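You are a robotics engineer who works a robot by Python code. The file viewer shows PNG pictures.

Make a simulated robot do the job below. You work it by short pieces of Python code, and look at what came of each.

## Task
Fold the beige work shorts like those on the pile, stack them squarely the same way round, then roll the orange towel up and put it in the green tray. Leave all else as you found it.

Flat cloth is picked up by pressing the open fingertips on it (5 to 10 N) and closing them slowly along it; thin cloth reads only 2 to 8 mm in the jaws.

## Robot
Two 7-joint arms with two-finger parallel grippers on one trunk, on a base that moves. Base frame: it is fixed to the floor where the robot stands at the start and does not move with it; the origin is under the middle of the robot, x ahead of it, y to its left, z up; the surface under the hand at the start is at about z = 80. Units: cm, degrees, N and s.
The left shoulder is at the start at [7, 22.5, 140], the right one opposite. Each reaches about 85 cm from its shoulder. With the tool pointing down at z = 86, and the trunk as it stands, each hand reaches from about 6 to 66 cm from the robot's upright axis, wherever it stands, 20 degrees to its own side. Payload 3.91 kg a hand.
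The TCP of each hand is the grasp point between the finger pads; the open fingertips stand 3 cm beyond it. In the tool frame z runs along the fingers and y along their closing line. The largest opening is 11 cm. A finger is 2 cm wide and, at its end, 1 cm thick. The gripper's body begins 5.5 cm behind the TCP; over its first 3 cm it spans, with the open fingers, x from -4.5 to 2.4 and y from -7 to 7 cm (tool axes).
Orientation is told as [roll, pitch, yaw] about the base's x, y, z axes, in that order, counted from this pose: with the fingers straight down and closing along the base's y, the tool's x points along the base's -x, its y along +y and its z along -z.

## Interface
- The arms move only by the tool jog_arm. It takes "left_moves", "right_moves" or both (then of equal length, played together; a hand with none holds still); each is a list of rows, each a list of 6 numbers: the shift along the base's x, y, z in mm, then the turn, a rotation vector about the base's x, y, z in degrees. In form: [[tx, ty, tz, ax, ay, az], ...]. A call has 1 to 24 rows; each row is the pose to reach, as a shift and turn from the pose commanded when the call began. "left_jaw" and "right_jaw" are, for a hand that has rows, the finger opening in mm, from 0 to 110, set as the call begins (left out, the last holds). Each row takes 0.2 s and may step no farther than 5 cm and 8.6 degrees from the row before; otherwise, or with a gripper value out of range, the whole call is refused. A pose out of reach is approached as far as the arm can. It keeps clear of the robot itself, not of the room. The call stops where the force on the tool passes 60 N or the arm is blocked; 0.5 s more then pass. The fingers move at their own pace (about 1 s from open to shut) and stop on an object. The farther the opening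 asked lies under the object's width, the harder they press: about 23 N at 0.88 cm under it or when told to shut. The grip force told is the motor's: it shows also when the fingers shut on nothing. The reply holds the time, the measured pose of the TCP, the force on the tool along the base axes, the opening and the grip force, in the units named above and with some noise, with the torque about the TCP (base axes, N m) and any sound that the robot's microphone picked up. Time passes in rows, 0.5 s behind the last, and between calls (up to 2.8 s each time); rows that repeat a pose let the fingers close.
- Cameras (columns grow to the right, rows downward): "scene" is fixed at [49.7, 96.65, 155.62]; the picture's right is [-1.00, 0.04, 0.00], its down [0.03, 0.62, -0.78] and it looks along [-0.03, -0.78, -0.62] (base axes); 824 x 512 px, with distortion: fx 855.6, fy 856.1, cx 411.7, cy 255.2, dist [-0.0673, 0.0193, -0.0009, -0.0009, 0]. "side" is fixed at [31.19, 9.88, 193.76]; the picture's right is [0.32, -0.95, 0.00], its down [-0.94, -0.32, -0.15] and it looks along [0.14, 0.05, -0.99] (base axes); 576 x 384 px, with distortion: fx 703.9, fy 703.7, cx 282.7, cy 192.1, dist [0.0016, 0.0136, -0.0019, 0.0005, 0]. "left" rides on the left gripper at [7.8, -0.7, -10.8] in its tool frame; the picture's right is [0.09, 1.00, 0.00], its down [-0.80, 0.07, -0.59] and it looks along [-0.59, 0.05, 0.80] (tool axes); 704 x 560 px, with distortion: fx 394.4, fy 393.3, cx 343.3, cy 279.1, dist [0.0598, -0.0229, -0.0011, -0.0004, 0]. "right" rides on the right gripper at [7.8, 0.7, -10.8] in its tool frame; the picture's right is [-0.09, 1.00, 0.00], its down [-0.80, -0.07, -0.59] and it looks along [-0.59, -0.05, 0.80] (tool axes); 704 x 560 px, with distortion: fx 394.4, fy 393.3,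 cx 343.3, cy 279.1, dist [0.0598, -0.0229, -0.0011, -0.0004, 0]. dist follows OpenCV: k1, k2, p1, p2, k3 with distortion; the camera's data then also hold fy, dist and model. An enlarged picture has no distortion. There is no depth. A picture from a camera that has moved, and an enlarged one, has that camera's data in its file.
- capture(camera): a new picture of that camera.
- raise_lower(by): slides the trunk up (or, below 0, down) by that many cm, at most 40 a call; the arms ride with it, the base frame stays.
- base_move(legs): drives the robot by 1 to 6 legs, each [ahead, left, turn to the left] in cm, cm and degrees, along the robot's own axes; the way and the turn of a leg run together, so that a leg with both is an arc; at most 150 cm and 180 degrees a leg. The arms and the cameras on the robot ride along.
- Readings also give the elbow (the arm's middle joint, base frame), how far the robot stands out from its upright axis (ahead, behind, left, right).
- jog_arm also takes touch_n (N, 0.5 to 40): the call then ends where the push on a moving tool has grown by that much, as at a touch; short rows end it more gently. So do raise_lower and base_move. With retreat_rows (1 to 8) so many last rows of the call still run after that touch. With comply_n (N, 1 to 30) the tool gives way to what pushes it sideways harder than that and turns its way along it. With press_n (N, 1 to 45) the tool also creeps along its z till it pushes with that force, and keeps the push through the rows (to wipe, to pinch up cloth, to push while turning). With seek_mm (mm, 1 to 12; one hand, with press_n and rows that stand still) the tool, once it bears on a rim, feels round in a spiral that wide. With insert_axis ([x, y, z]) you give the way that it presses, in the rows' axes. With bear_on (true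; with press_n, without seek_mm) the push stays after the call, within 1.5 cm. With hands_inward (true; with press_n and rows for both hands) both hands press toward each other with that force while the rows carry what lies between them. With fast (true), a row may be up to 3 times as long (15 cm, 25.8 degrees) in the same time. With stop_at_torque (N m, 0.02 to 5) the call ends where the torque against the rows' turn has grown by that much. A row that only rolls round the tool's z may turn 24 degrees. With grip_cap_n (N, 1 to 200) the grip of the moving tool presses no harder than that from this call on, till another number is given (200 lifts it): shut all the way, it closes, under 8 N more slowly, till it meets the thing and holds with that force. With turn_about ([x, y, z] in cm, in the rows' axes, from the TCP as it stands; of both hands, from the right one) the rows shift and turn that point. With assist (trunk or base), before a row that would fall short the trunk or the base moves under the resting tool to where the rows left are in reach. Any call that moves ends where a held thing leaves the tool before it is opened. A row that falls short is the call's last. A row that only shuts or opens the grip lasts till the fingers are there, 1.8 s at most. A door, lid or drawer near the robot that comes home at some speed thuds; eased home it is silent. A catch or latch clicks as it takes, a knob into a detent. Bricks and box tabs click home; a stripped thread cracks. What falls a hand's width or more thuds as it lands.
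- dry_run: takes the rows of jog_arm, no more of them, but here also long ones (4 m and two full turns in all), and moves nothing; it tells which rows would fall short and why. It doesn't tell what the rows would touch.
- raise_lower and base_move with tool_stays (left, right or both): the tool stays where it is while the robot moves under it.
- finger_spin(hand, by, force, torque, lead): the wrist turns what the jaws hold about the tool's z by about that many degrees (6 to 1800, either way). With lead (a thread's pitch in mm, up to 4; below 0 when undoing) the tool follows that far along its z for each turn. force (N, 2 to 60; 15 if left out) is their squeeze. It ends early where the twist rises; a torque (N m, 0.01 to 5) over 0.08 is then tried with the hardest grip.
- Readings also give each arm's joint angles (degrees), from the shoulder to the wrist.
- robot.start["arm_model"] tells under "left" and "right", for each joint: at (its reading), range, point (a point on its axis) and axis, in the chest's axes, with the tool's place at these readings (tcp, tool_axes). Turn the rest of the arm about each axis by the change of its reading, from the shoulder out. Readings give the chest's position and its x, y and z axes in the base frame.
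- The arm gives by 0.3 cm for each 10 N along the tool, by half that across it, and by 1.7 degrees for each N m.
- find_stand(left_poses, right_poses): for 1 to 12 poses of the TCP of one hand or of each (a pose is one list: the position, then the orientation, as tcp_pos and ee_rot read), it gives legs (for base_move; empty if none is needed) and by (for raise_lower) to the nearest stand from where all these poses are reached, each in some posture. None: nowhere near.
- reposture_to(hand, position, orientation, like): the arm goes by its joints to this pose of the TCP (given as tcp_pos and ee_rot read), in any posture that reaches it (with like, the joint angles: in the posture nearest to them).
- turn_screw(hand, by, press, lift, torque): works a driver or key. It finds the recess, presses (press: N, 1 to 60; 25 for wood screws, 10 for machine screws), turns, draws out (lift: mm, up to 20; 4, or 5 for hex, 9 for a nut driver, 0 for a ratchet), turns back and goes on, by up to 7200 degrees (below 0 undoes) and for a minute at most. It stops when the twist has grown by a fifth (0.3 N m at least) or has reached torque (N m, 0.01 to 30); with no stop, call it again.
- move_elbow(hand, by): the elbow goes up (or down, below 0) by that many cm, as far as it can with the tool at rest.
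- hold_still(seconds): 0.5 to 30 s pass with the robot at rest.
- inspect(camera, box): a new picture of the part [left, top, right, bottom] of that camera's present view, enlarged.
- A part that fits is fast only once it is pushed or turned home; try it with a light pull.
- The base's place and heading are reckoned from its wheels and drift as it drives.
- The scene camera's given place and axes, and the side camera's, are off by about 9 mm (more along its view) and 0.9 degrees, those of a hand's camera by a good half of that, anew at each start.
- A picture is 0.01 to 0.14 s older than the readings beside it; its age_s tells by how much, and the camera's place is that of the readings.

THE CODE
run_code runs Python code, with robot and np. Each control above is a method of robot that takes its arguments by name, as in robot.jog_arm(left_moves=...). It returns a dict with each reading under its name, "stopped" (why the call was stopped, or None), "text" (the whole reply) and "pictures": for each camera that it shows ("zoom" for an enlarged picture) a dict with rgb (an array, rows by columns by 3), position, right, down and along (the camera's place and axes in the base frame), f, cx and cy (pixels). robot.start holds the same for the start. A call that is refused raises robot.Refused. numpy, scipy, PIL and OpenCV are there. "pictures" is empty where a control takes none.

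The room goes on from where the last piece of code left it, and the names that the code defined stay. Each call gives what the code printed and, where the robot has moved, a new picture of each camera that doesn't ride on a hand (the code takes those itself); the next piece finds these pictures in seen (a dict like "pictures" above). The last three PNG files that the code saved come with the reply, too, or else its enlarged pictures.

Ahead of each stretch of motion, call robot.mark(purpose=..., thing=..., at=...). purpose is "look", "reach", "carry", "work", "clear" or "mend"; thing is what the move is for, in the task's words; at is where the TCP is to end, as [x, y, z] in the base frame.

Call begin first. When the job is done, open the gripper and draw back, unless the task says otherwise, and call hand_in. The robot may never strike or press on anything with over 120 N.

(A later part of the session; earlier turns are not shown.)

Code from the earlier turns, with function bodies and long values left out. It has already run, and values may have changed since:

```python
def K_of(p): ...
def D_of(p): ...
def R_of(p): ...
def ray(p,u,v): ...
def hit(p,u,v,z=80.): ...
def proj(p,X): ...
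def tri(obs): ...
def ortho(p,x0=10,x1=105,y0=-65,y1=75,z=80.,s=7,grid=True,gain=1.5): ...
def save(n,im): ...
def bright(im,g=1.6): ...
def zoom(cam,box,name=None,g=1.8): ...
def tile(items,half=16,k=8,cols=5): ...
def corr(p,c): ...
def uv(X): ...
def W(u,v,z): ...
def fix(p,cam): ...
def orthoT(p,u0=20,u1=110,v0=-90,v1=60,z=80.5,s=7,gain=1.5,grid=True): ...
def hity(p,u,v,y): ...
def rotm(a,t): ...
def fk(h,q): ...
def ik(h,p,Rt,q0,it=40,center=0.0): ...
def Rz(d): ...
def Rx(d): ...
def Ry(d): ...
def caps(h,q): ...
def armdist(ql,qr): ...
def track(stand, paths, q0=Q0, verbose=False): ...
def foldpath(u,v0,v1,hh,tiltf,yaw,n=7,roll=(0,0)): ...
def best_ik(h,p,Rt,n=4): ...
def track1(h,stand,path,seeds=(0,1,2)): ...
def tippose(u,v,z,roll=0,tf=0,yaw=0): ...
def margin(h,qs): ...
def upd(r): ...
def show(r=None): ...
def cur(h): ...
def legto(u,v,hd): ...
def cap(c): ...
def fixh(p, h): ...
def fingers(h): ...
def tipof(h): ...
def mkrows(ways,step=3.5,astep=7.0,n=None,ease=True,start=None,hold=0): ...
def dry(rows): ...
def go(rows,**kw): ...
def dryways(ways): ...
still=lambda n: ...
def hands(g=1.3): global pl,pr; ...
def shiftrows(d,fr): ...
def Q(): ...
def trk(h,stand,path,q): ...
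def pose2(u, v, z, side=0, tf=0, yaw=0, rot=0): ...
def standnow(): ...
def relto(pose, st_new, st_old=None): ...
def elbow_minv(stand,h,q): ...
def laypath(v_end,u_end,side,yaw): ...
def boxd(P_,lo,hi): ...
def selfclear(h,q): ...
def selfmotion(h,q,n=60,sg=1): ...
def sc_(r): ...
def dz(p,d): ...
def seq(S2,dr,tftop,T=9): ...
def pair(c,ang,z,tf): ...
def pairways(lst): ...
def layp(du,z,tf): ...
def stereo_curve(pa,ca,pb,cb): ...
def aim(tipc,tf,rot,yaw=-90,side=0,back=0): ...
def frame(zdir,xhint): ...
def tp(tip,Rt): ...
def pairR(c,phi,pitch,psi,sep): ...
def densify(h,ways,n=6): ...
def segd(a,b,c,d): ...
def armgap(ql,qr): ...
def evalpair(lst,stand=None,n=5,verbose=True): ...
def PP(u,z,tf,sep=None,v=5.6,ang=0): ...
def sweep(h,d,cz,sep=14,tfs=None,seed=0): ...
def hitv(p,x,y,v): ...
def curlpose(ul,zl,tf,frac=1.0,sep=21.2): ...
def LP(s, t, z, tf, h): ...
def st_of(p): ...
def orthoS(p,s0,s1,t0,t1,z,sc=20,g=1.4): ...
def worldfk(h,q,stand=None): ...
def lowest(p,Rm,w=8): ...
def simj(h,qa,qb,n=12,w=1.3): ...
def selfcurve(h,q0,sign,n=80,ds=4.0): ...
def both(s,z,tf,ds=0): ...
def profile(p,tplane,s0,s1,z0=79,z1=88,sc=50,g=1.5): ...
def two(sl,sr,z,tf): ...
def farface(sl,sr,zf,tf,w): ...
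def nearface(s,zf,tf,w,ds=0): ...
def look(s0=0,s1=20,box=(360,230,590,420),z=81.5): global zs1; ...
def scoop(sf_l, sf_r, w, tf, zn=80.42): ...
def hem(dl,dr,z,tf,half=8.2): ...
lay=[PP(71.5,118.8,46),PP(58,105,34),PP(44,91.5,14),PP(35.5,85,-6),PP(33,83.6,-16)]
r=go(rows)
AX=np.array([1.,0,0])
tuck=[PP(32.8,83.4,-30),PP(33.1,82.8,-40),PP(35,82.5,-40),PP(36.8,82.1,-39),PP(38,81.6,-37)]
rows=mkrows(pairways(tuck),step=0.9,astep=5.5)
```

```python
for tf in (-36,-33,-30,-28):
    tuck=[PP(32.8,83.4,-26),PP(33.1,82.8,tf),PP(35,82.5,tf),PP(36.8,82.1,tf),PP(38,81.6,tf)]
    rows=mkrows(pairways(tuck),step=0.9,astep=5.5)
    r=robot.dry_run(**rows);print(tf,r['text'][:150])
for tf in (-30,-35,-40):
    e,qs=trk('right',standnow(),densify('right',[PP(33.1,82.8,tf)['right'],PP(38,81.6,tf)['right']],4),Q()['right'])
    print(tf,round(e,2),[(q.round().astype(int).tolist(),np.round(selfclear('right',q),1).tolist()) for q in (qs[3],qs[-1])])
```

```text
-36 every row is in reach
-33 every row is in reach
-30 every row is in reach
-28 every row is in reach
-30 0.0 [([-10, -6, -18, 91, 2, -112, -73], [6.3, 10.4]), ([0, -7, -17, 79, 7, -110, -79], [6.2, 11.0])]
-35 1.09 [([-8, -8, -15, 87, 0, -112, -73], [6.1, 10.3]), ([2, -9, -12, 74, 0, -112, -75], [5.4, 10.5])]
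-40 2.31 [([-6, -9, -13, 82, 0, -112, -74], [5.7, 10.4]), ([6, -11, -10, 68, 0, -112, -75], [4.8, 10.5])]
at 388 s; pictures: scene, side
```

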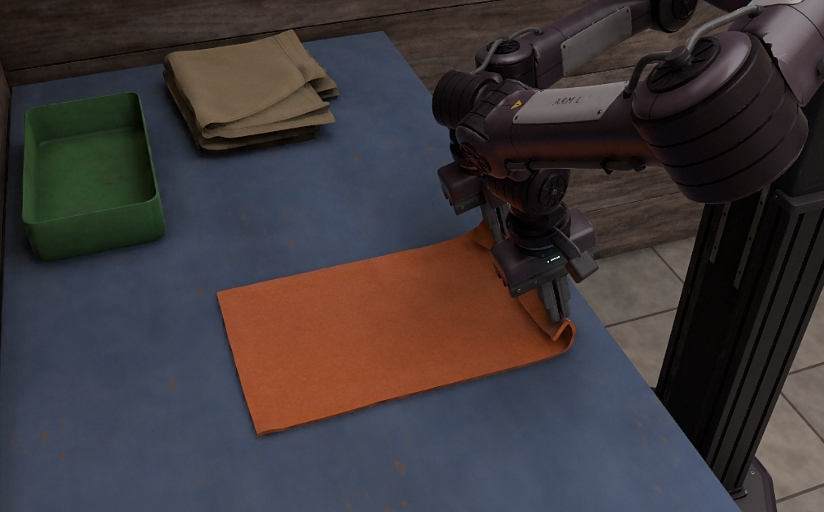

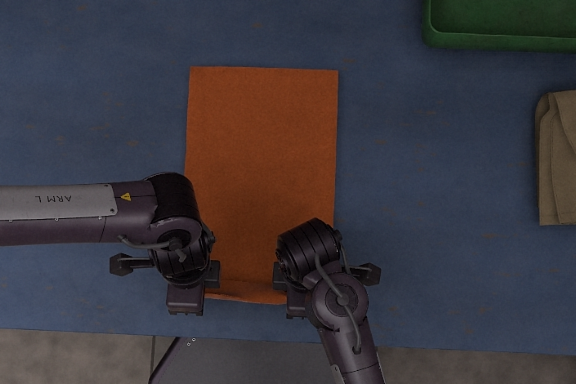

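```python
tf=-33
tuck=[PP(32.8,83.4,-26),PP(33.1,82.7,tf),PP(35,82.45,tf),PP(36.9,82.05,tf),PP(38.2,81.55,tf)]
rows=mkrows(pairways(tuck),step=0.8,astep=5.5)
r=dry(rows); assert 'every row' in r['text']
robot.mark(purpose='work',thing='orange towel',at=list(map(float,W(*tuck[-1]['right'][0]))))
r=go(rows)
look(-8,10,(450,240,630,400))
```

```text
DRY 12 every row is in reach
t 391.3 stopped: None | base uv [6.5 5.6] hd -0.1 chest z 137.91
  left tip [38.21 13.86 81.57] dir [-0.55 -0.   -0.84] y [ 0.84  0.   -0.55] w 0.39 F [-2.2 -3.   0.7] q [65, 10, -115, 62, -72, 18, 54] elb [ 40.  32. 124.]
  right tip [38.2  -2.61 81.58] dir [-0.55  0.   -0.84] y [-0.84 -0.01  0.55] w 0.41 F [-0.8  3.7  1.9] q [2, -9, -12, 76, -2, -112, -74] elb [ 16. -12. 108.]
   ["left joints allow a turn about the tool's z of: [240.0, -120.0]", "right joints allow a turn about the tool's z of: [40.0, 0.0]"]
at 391 s; pictures: scene, side, z1.png, o.png, h.png
```

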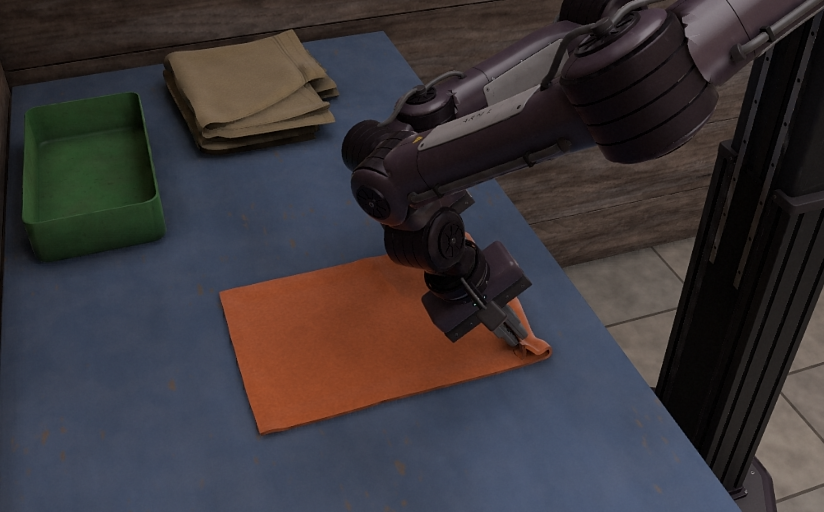

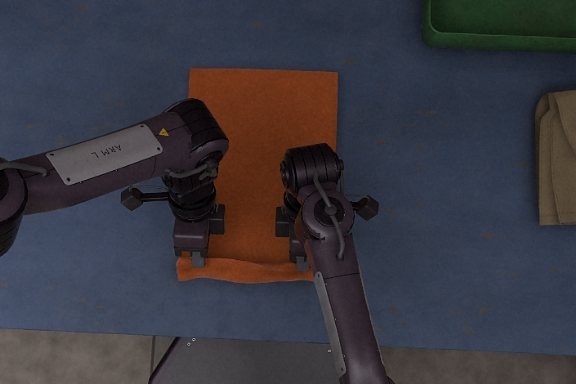

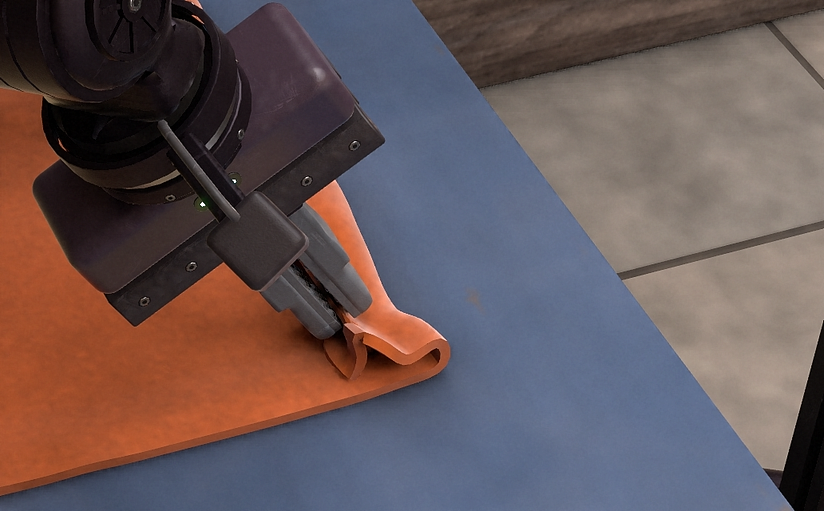

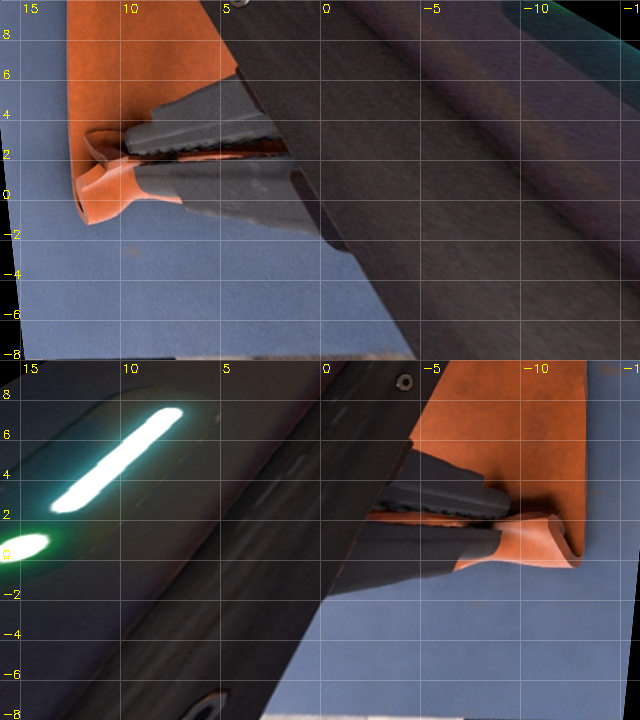

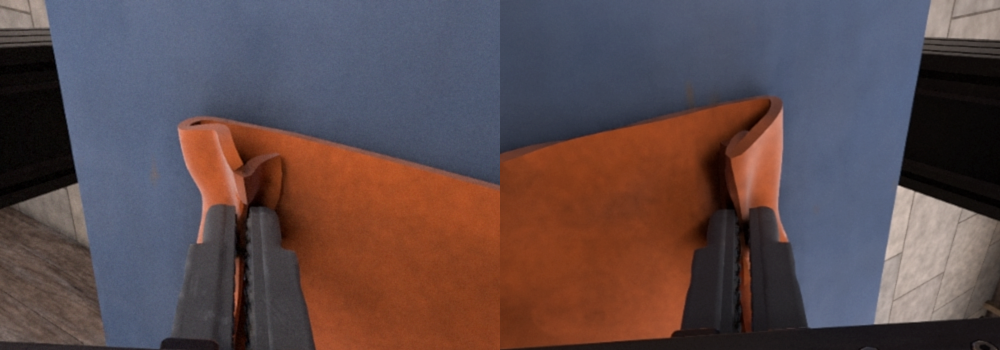

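```python
zl=fixh(zoom('left',[260,95,430,235],'zl.png',1.5),'left')
zd=fix(zoom('side',[165,220,335,310],'z3.png',1.7),'side')
zr=fixh(zoom('right',[270,80,440,235],'zr.png',1.5),'right')
```

```text
at 391 s; pictures: zl.png, z3.png, zr.png
```

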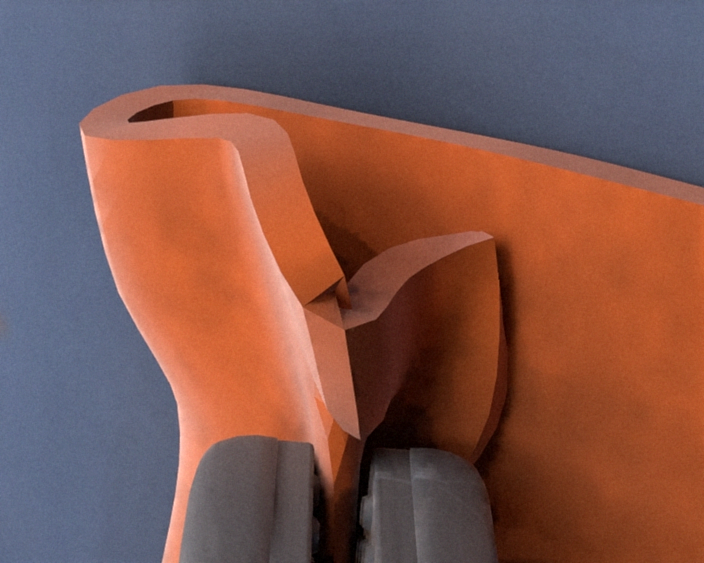

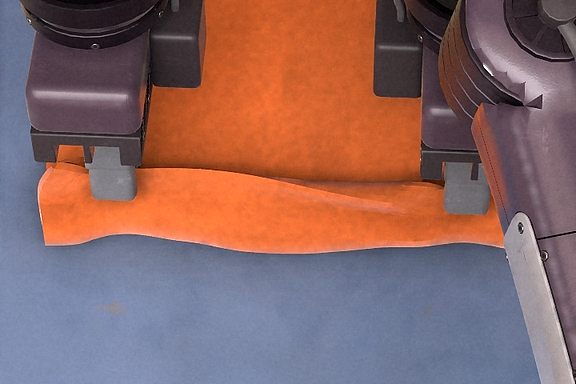

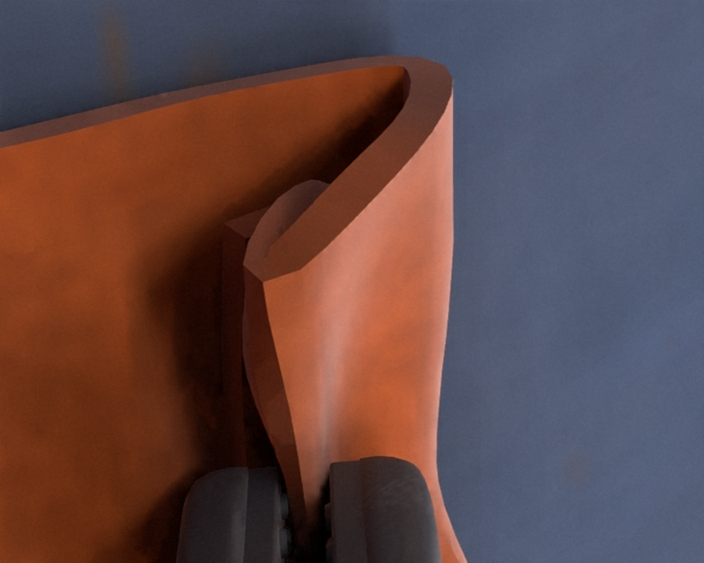

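```python
lst=[both(3.6,81.45,-27),both(5.6,81.2,-19),both(8.6,81.05,-10),both(10.2,81.2,-5),both(9.8,83.2,-2),both(6.5,85,0)]
rows=mkrows(pairways(lst),step=1.1,astep=5)
for h in rows: rows[h]=still(2)+rows[h]
r=dry(rows); assert 'every row' in r['text']
robot.mark(purpose='mend',thing='orange towel',at=list(map(float,W(*lst[-1]['left'][0]))))
r=go(rows,left_jaw=14,right_jaw=14)
look(-4,14,(420,220,620,400),81.0)
```

```text
DRY 16 every row is in reach
t 397.0 stopped: None | base uv [6.5 5.6] hd -0.1 chest z 137.88
  left tip [42.57 13.89 84.9 ] dir [-0.  0. -1.] y [1. 0. 0.] w 1.38 F [-0.8 -0.2 -1.3] q [72, 25, -115, 97, -60, -20, 71] elb [ 40.  39. 128.]
  right tip [42.46 -2.7  84.95] dir [-0.   -0.01 -1.  ] y [-1.    0.01  0.  ] w 1.4 F [ 2.2 -0.1  0.1] q [-9, 5, -26, 102, 0, -92, -63] elb [ 10. -19. 108.]
   ["left joints allow a turn about the tool's z of: [260.0, -110.0]", "right joints allow a turn about the tool's z of: [300.0, -170.0]"]
at 397 s; pictures: scene, side, z1.png, o.png, h.png
```

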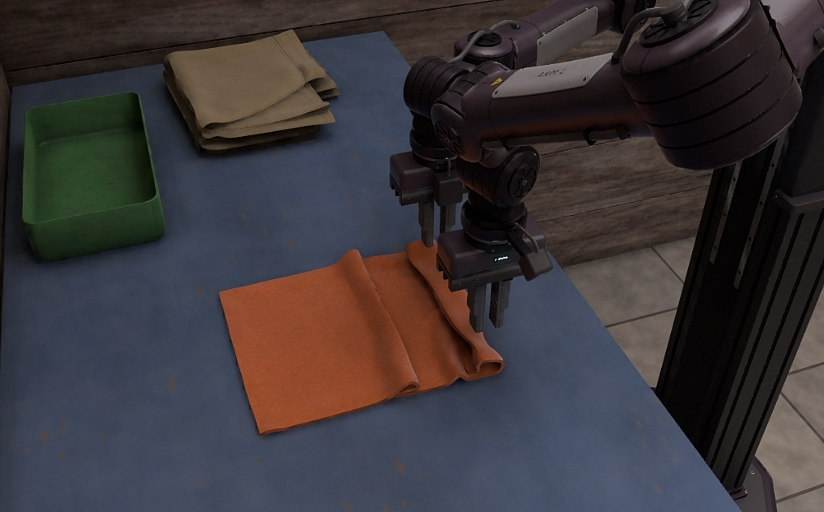

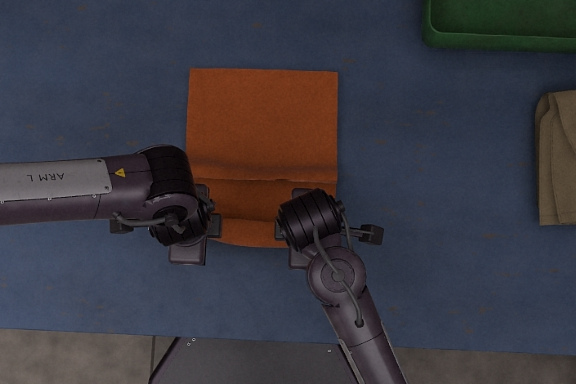

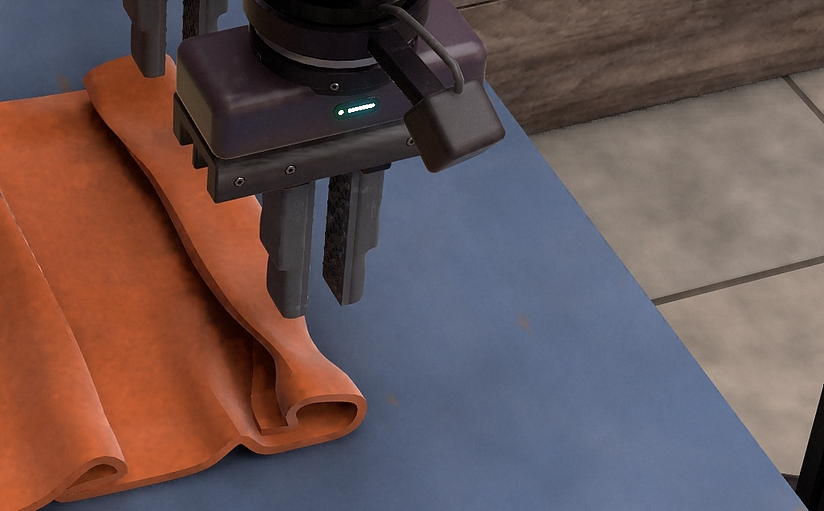

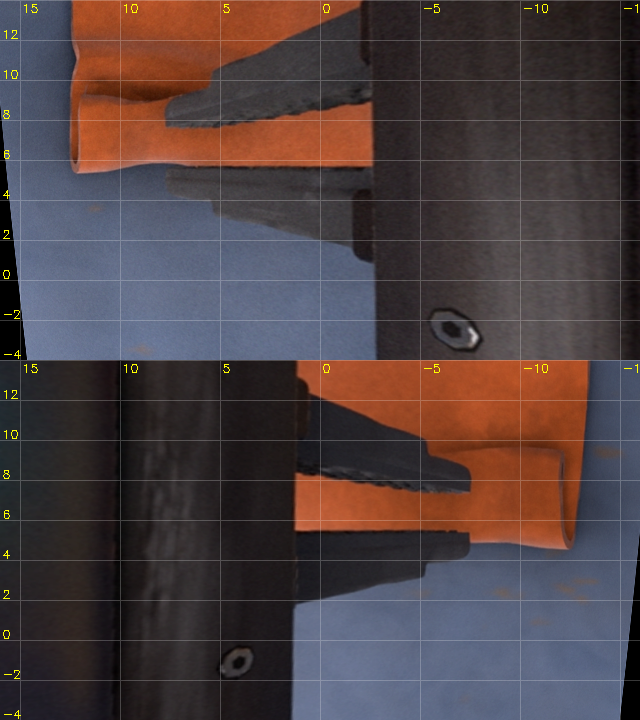

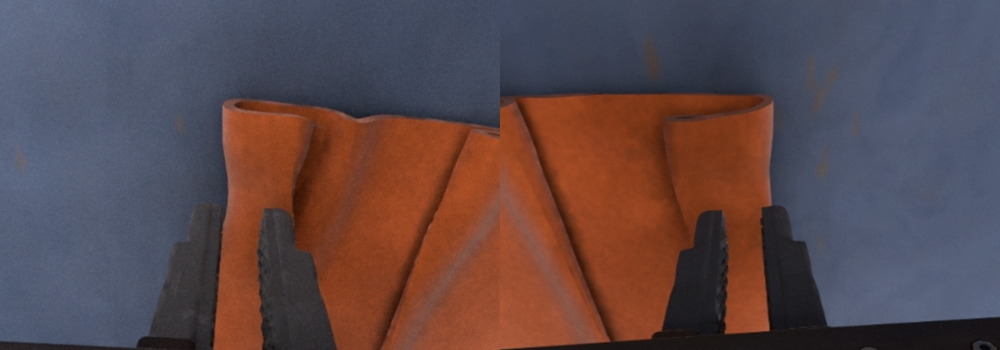

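```python
zl=fixh(zoom('left',[290,70,500,235],'zl.png',1.5),'left')
zr=fixh(zoom('right',[230,70,410,215],'zr.png',1.5),'right')
zs1=fix(zoom('scene',[390,230,520,400],'z1.png',1.7),'scene')
pd=cap('side')
```

```text
at 397 s; pictures: zl.png, zr.png, z1.png
```

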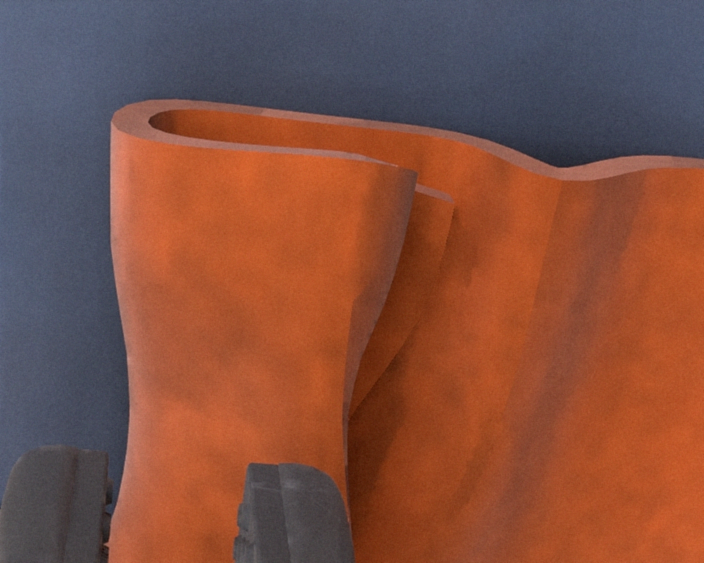

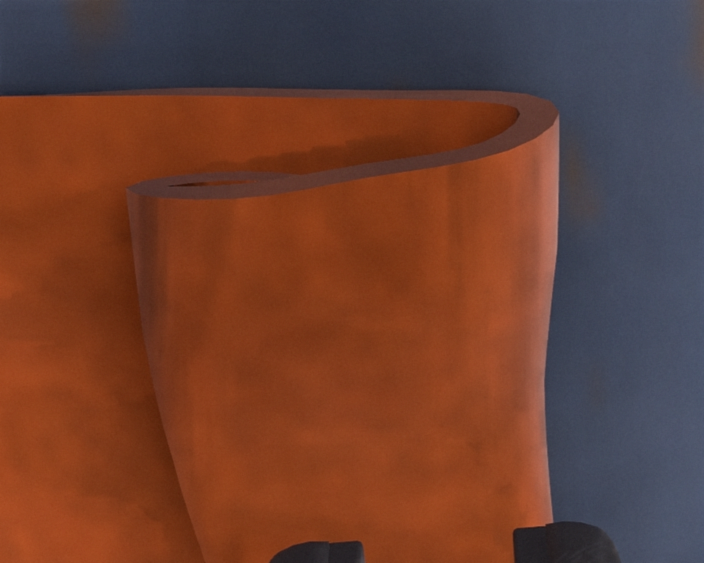

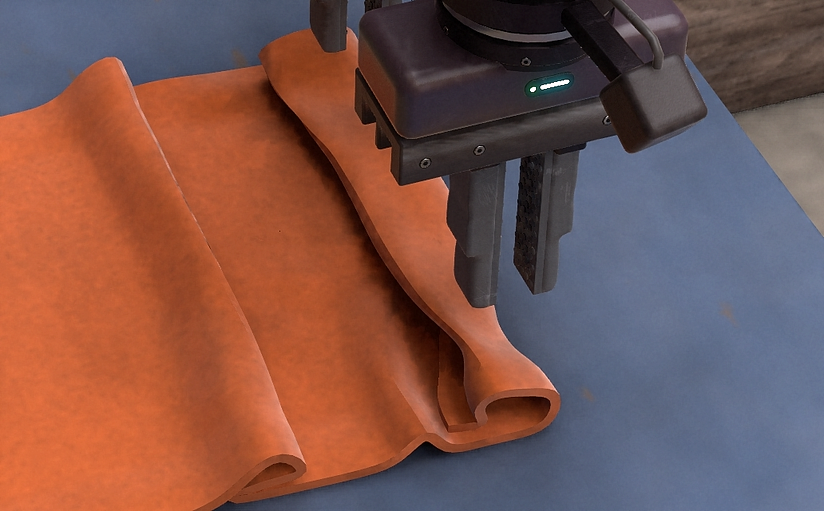

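```python
TL,TR=7.2,-7.4
def pinchpose(sl,sr,w,tf,zf):
    a=np.radians(tf);return two(sl-w/2*np.cos(a),sr-w/2*np.cos(a),zf-w/2*np.sin(a),tf)
lst=[pinchpose(7.3,7.2,3.6,7,83.6),pinchpose(7.2,7.1,3.6,10,81.5)]
rows=mkrows(pairways(lst),step=0.9,astep=4)
r=dry(rows); assert 'every row' in r['text']
robot.mark(purpose='reach',thing='orange towel',at=list(map(float,W(*lst[-1]['left'][0]))))
r=go(rows,left_jaw=36,right_jaw=36)
r=go({'left_moves':still(4),'right_moves':still(4)},press_n=5)
look(0,16,(420,230,580,400),81.0)
```

```text
DRY 7 every row is in reach
t 399.4 stopped: None | base uv [6.5 5.6] hd -0.1 chest z 137.92
  left tip [41.48 12.78 81.23] dir [ 0.18  0.   -0.98] y [ 0.98 -0.    0.18] w 3.59 F [-0.6 -0.2  0.7] q [67, 22, -120, 98, -50, -36, 71] elb [ 39.  38. 126.]
  right tip [41.43 -1.77 81.14] dir [ 0.17  0.   -0.98] y [-0.98  0.   -0.17] w 3.61 F [-1.3 -1.2 -1.9] q [-11, 14, -38, 101, 10, -76, -60] elb [  9. -23. 109.]
   ["left joints allow a turn about the tool's z of: [260.0, -290.0]", "right joints allow a turn about the tool's z of: [100.0, -260.0]"]
t 400.7 stopped: None | base uv [6.5 5.6] hd -0.1 chest z 137.93
  left tip [41.52 12.78 80.88] dir [ 0.18  0.   -0.98] y [ 0.98 -0.    0.18] w 3.61 F [-0.6  0.3  2.9] q [66, 22, -120, 97, -50, -36, 70] elb [ 39.  38. 126.]
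  right tip [41.52 -1.74 80.52] dir [ 0.18  0.   -0.98] y [-0.98  0.   -0.18] w 3.61 F [-0.8  0.5  6.5] q [-11, 14, -38, 100, 10, -74, -60] elb [  9. -23. 109.]
   ["left joints allow a turn about the tool's z of: [260.0, -280.0]", "right joints allow a turn about the tool's z of: [90.0, -260.0]"]
at 401 s; pictures: scene, side, z1.png, o.png, h.png
```

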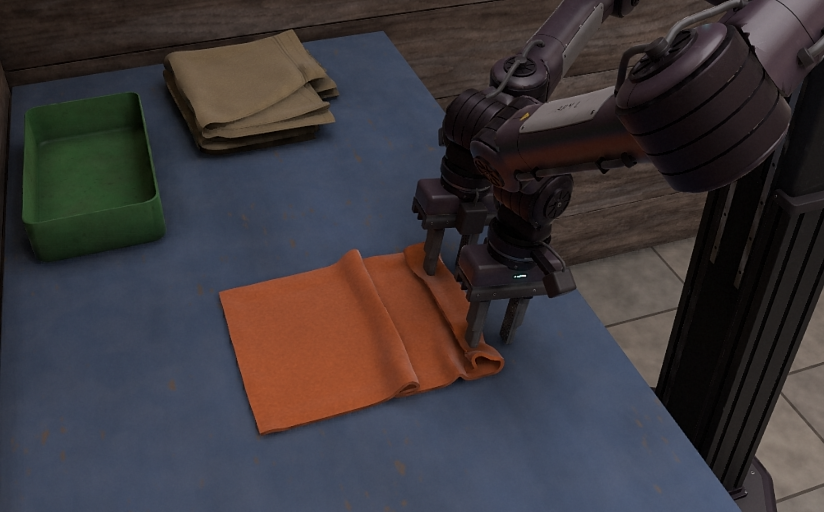

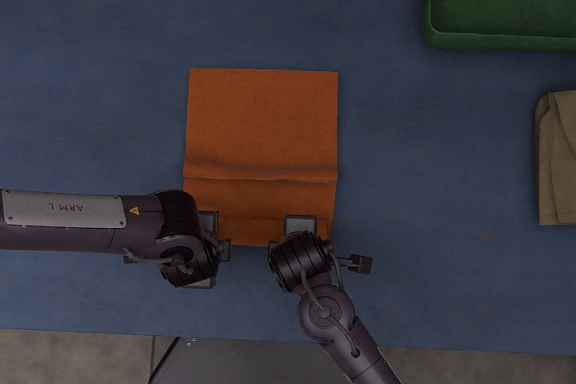

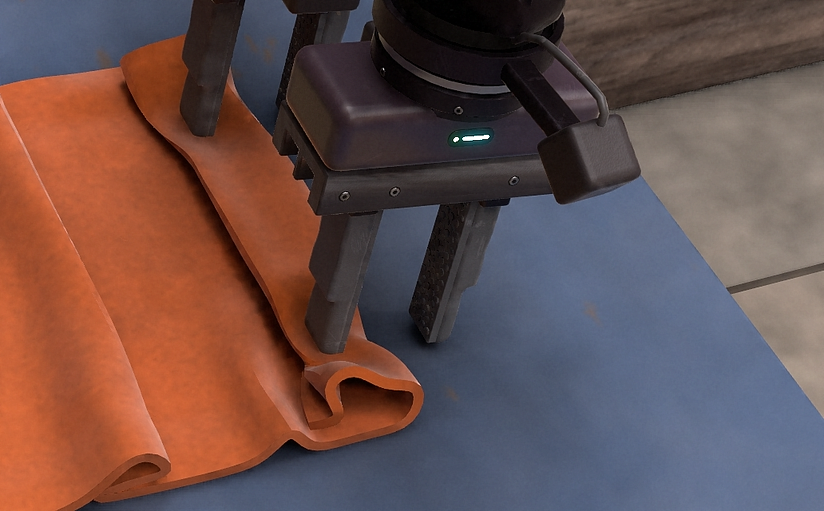

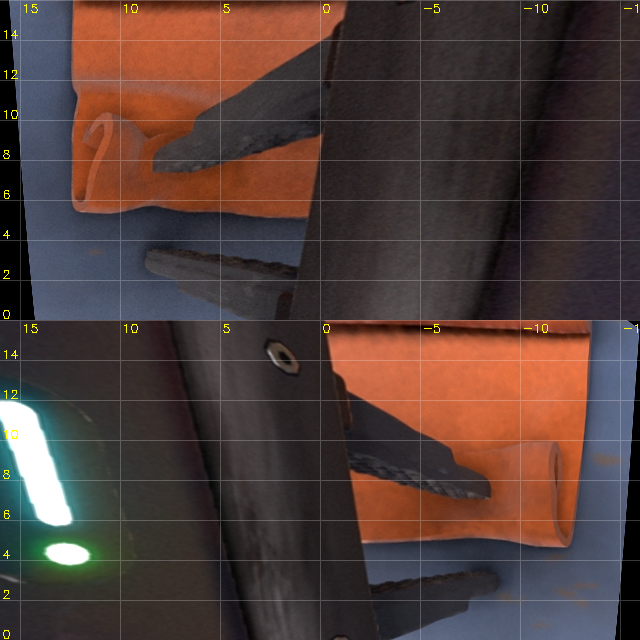

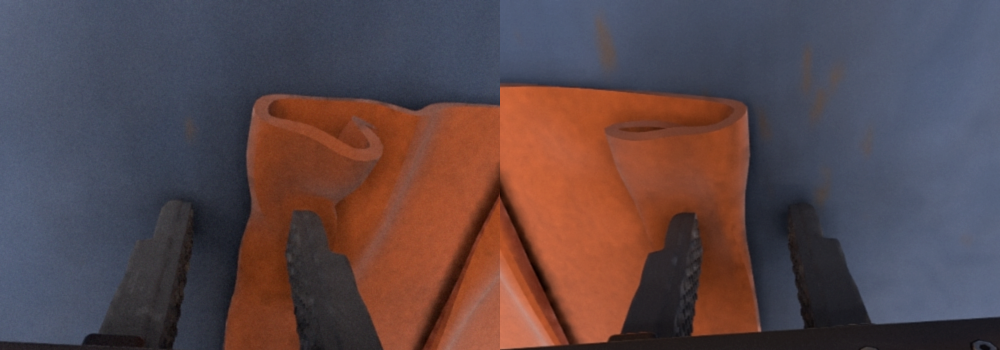

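```python
fr=np.clip((np.arange(1,13)-1)/10,0,1)
d_=AX*0.4+[0,0,0.15]
robot.mark(purpose='work',thing='orange towel',at=list(map(float,W(*both(-3,83,0)['left'][0]))))
r=go({'left_moves':shiftrows(d_,fr),'right_moves':shiftrows(d_,fr)},left_jaw=0,right_jaw=0,grip_cap_n=7.5)
look(0,16,(420,230,580,400),81.0)
```

```text
t 405.4 stopped: None | base uv [6.5 5.6] hd -0.1 chest z 137.93
  left tip [41.74 12.72 81.07] dir [ 0.17  0.   -0.98] y [ 0.98 -0.01  0.17] w 0.6 F [-3.  -0.7  4.6] q [66, 22, -119, 97, -50, -36, 70] elb [ 39.  38. 126.]
  right tip [41.89 -1.7  80.73] dir [ 0.18  0.01 -0.98] y [-0.98 -0.   -0.18] w 1.1 F [-1.2  0.9  3.4] q [-11, 13, -37, 100, 9, -74, -60] elb [  9. -23. 109.]
   ["left joints allow a turn about the tool's z of: [260.0, -280.0]", "right joints allow a turn about the tool's z of: [90.0, -260.0]"]
at 405 s; pictures: scene, side, z1.png, o.png, h.png
```

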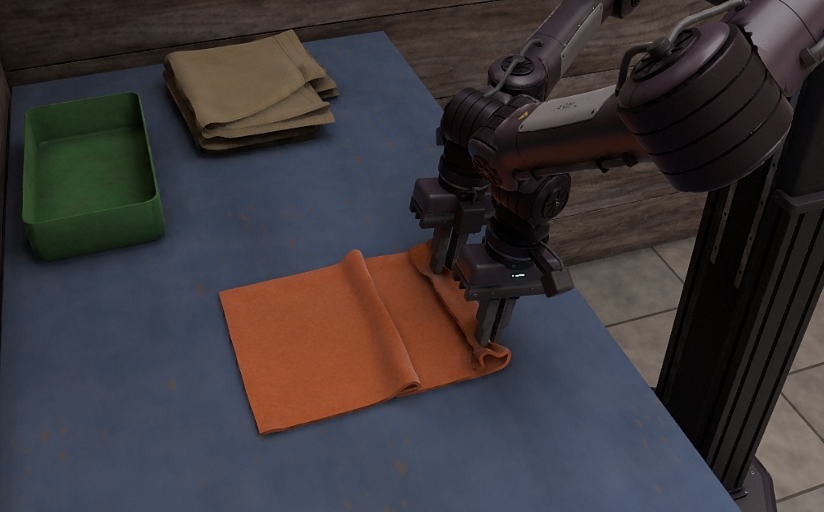

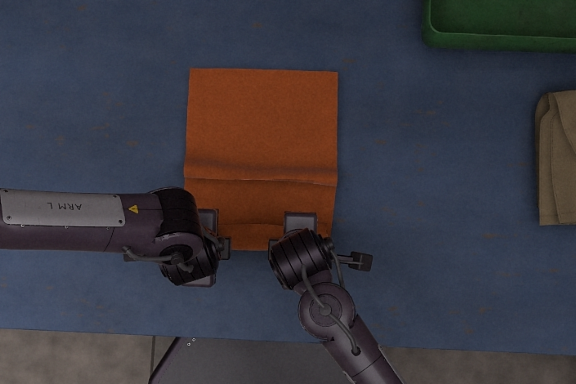

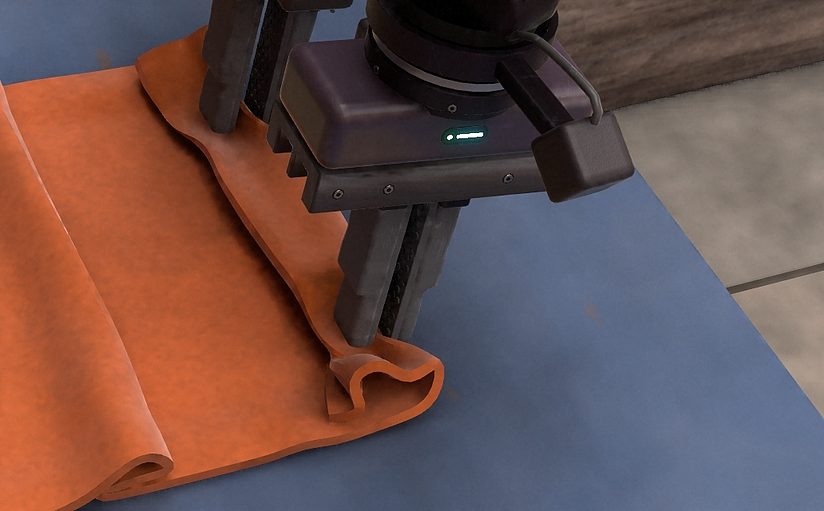

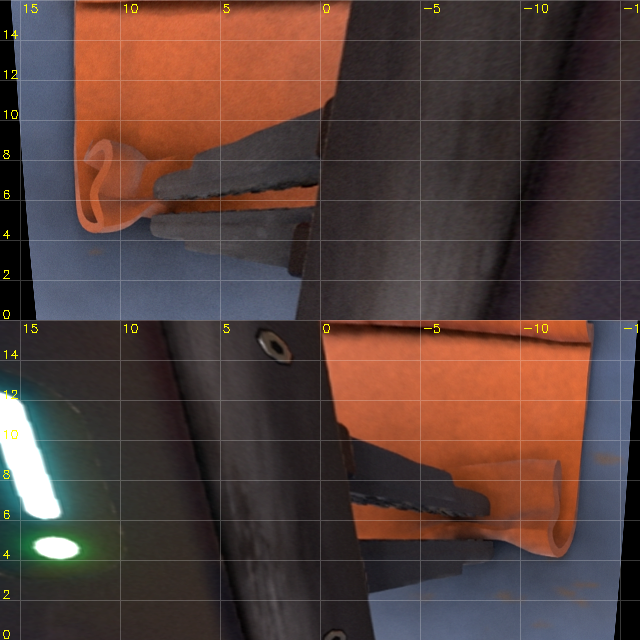

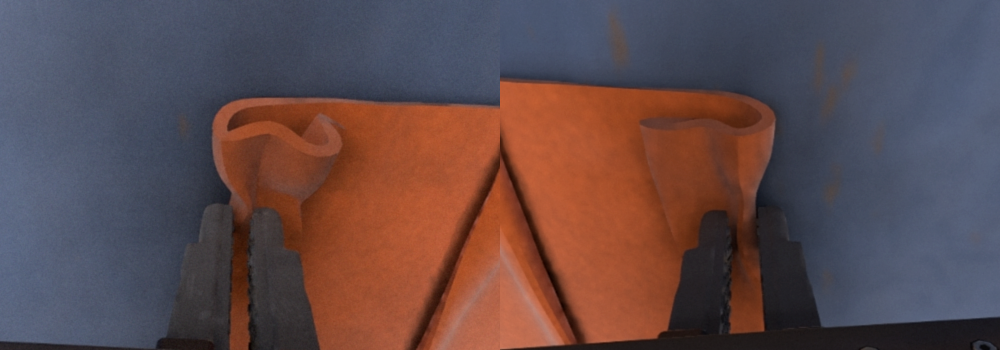

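```python
lst=[both(5.2,82.4,6),both(2,83.6,0),both(-3.5,84.0,-10)]
rows=mkrows(pairways(lst),step=1.3,astep=5)
for h in rows: rows[h]=still(1)+rows[h]
r=dry(rows); assert 'every row' in r['text']
r=go(rows,left_jaw=0,right_jaw=0,grip_cap_n=18)
look(-8,10,(400,220,640,400),81.0)
```

```text
DRY 11 every row is in reach
t 408.1 stopped: None | base uv [6.5 5.6] hd -0.1 chest z 137.97
  left tip [32.67 12.83 83.83] dir [-0.17 -0.   -0.99] y [ 0.99 -0.   -0.17] w 0.32 F [ 0.5 -1.5 -1.2] q [66, 24, -114, 103, -62, -20, 77] elb [ 39.  39. 126.]
  right tip [32.57 -1.86 83.76] dir [-0.17 -0.01 -0.98] y [-0.98  0.    0.17] w 0.55 F [ 1.6 -0.5 -0.8] q [-19, 6, -30, 107, 5, -96, -65] elb [  5. -19. 109.]
   ["left joints allow a turn about the tool's z of: [260.0, -100.0]", "right joints allow a turn about the tool's z of: [40.0, -150.0]"]
at 409 s; pictures: scene, side, z1.png, o.png, h.png
```

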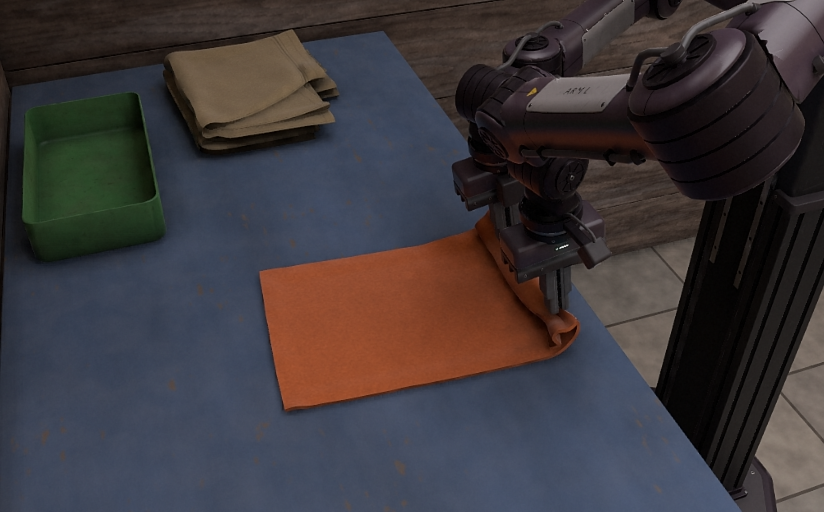

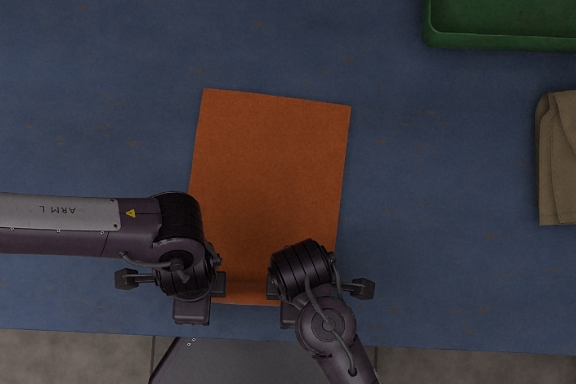

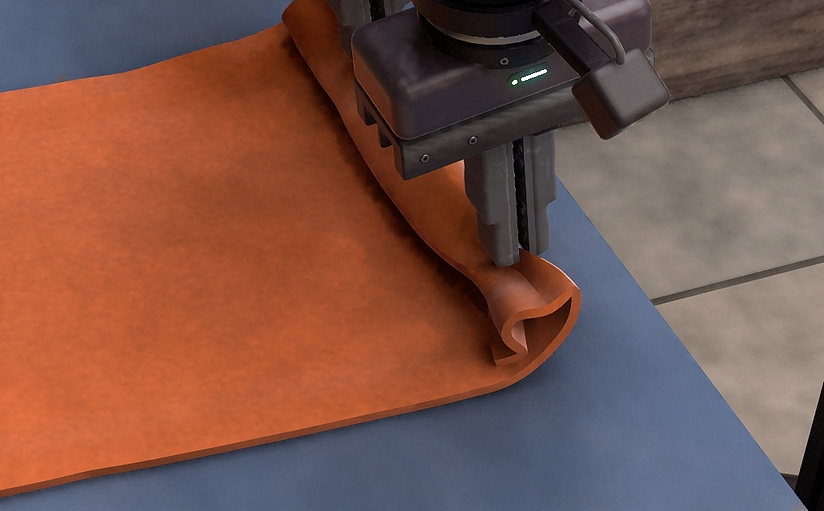

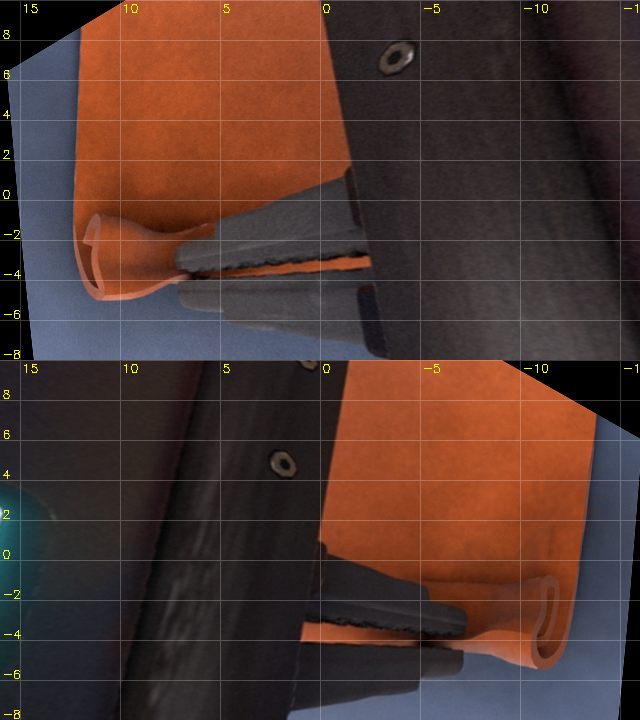

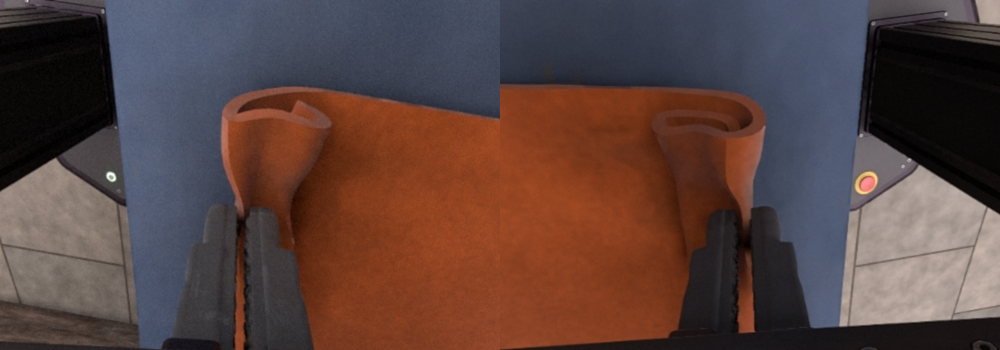

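```python
pd=cap('side')
a=uv(hit(pd,204,88,80.4));b=uv(hit(pd,351,106,80.4));print(st_of(a),st_of(b),np.degrees(np.arctan2(b[0]-a[0],a[1]-b[1])))
lst=[two(-3.0,-3.2,84.1,-22),two(-1.0,-1.6,84.2,-31),two(1.2,0.2,83.6,-33),two(2.6,1.5,82.3,-33)]
rows=mkrows(pairways(lst),step=0.9,astep=5)
r=dry(rows); assert 'every row' in r['text']
robot.mark(purpose='work',thing='orange towel',at=list(map(float,W(*lst[-1]['left'][0]))))
r=go(rows)
look(-6,10,(450,230,630,400),81.2)
```

```text
[31.27767079  8.96137506 80.4       ] [ 29.11746427 -15.6259938   80.4       ] -5.0210218822842965
DRY 12 every row is in reach
t 411.7 stopped: None | base uv [6.5 5.6] hd -0.1 chest z 137.99
  left tip [38.59 12.83 82.29] dir [-0.54  0.   -0.84] y [ 0.84  0.   -0.54] w 0.3 F [-1.  -1.3 -1.4] q [67, 8, -118, 63, -70, 21, 56] elb [ 41.  31. 126.]
  right tip [37.52 -1.78 82.28] dir [-0.55  0.   -0.84] y [-0.84 -0.    0.55] w 0.53 F [ 0.1  2.4 -0.2] q [1, -9, -15, 78, 3, -113, -75] elb [ 15. -12. 108.]
   ["left joints allow a turn about the tool's z of: [250.0, -120.0]", "right joints allow a turn about the tool's z of: [40.0, 0.0]"]
at 412 s; pictures: scene, side, z1.png, o.png, h.png
```

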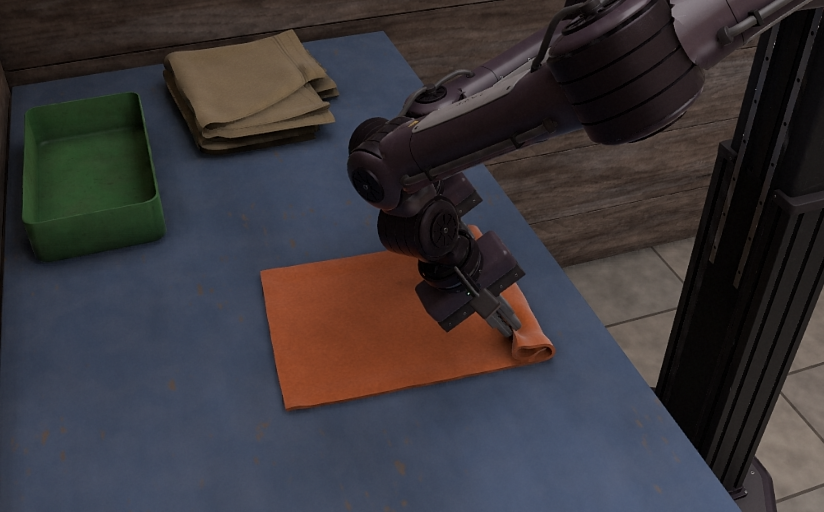

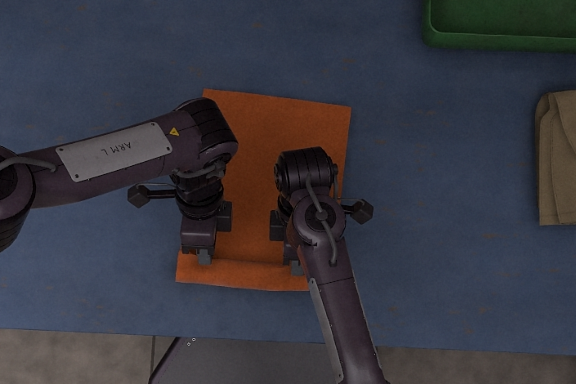

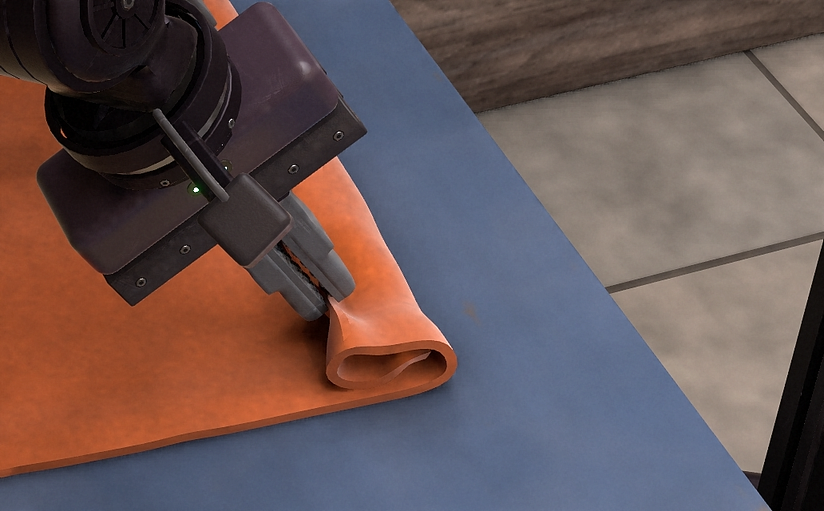

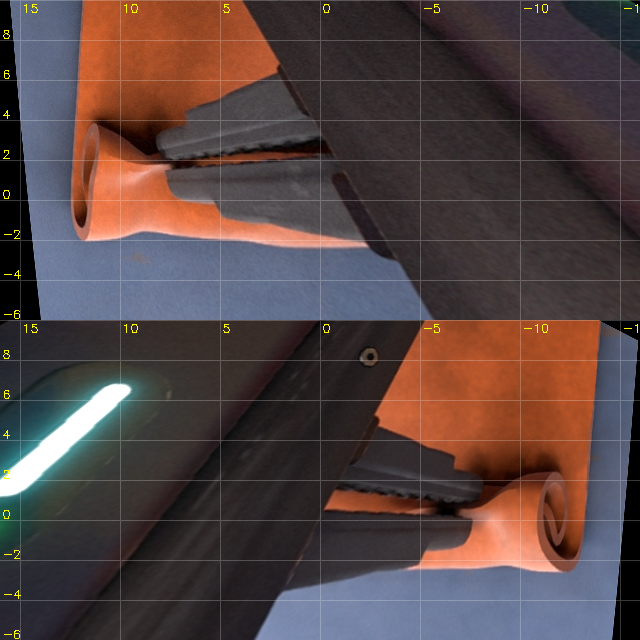

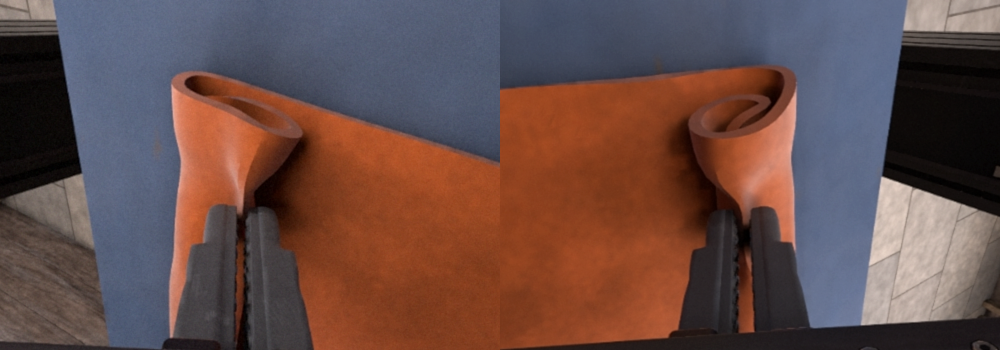

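```python
lst=[two(1.3,0.9,82.1,-32)]
rows=mkrows(pairways(lst),step=0.6,astep=5)
r=go(rows)
lst=[two(2.4,2.0,82.5,-28),two(3.2,2.8,83.6,-20),two(2.2,1.8,85.6,-4)]
rows=mkrows(pairways(lst),step=0.9,astep=5)
for h in rows: rows[h]=still(1)+rows[h]
r=dry(rows); assert 'every row' in r['text']
robot.mark(purpose='clear',thing='orange towel',at=list(map(float,W(*lst[-1]['left'][0]))))
r=go(rows,left_jaw=34,right_jaw=34,grip_cap_n=200)
look(-6,10,(450,210,640,400),81.5)
```

```text
t 412.9 stopped: None | base uv [6.5 5.6] hd -0.1 chest z 137.99
  left tip [37.38 12.77 82.11] dir [-0.53 -0.   -0.85] y [ 0.85  0.   -0.53] w 0.3 F [-0.9 -0.  -1.1] q [67, 11, -117, 68, -69, 17, 59] elb [ 40.  32. 125.]
  right tip [36.87 -1.8  82.13] dir [-0.53 -0.   -0.85] y [-0.85  0.    0.53] w 0.53 F [2.2 3.1 1. ] q [-1, -8, -16, 80, 3, -112, -75] elb [ 15. -12. 108.]
   ["left joints allow a turn about the tool's z of: [250.0, -120.0]", "right joints allow a turn about the tool's z of: [40.0, 0.0]"]
DRY 9 every row is in reach
t 415.5 stopped: None | base uv [6.5 5.6] hd -0.1 chest z 137.99
  left tip [38.17 12.81 85.65] dir [-0.07  0.   -1.  ] y [ 1.   -0.01 -0.07] w 3.4 F [-0.2 -1.1 -1. ] q [72, 23, -116, 102, -61, -18, 77] elb [ 40.  38. 129.]
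  right tip [37.83 -1.81 85.61] dir [-0.07  0.   -1.  ] y [-1.   -0.    0.07] w 3.43 F [ 1.3  0.1 -1.4] q [-14, 6, -29, 107, 3, -95, -64] elb [  7. -19. 109.]
   ["left joints allow a turn about the tool's z of: [260.0, -100.0]", "right joints allow a turn about the tool's z of: [50.0, -150.0]"]
at 416 s; pictures: scene, side, z1.png, o.png, h.png
```

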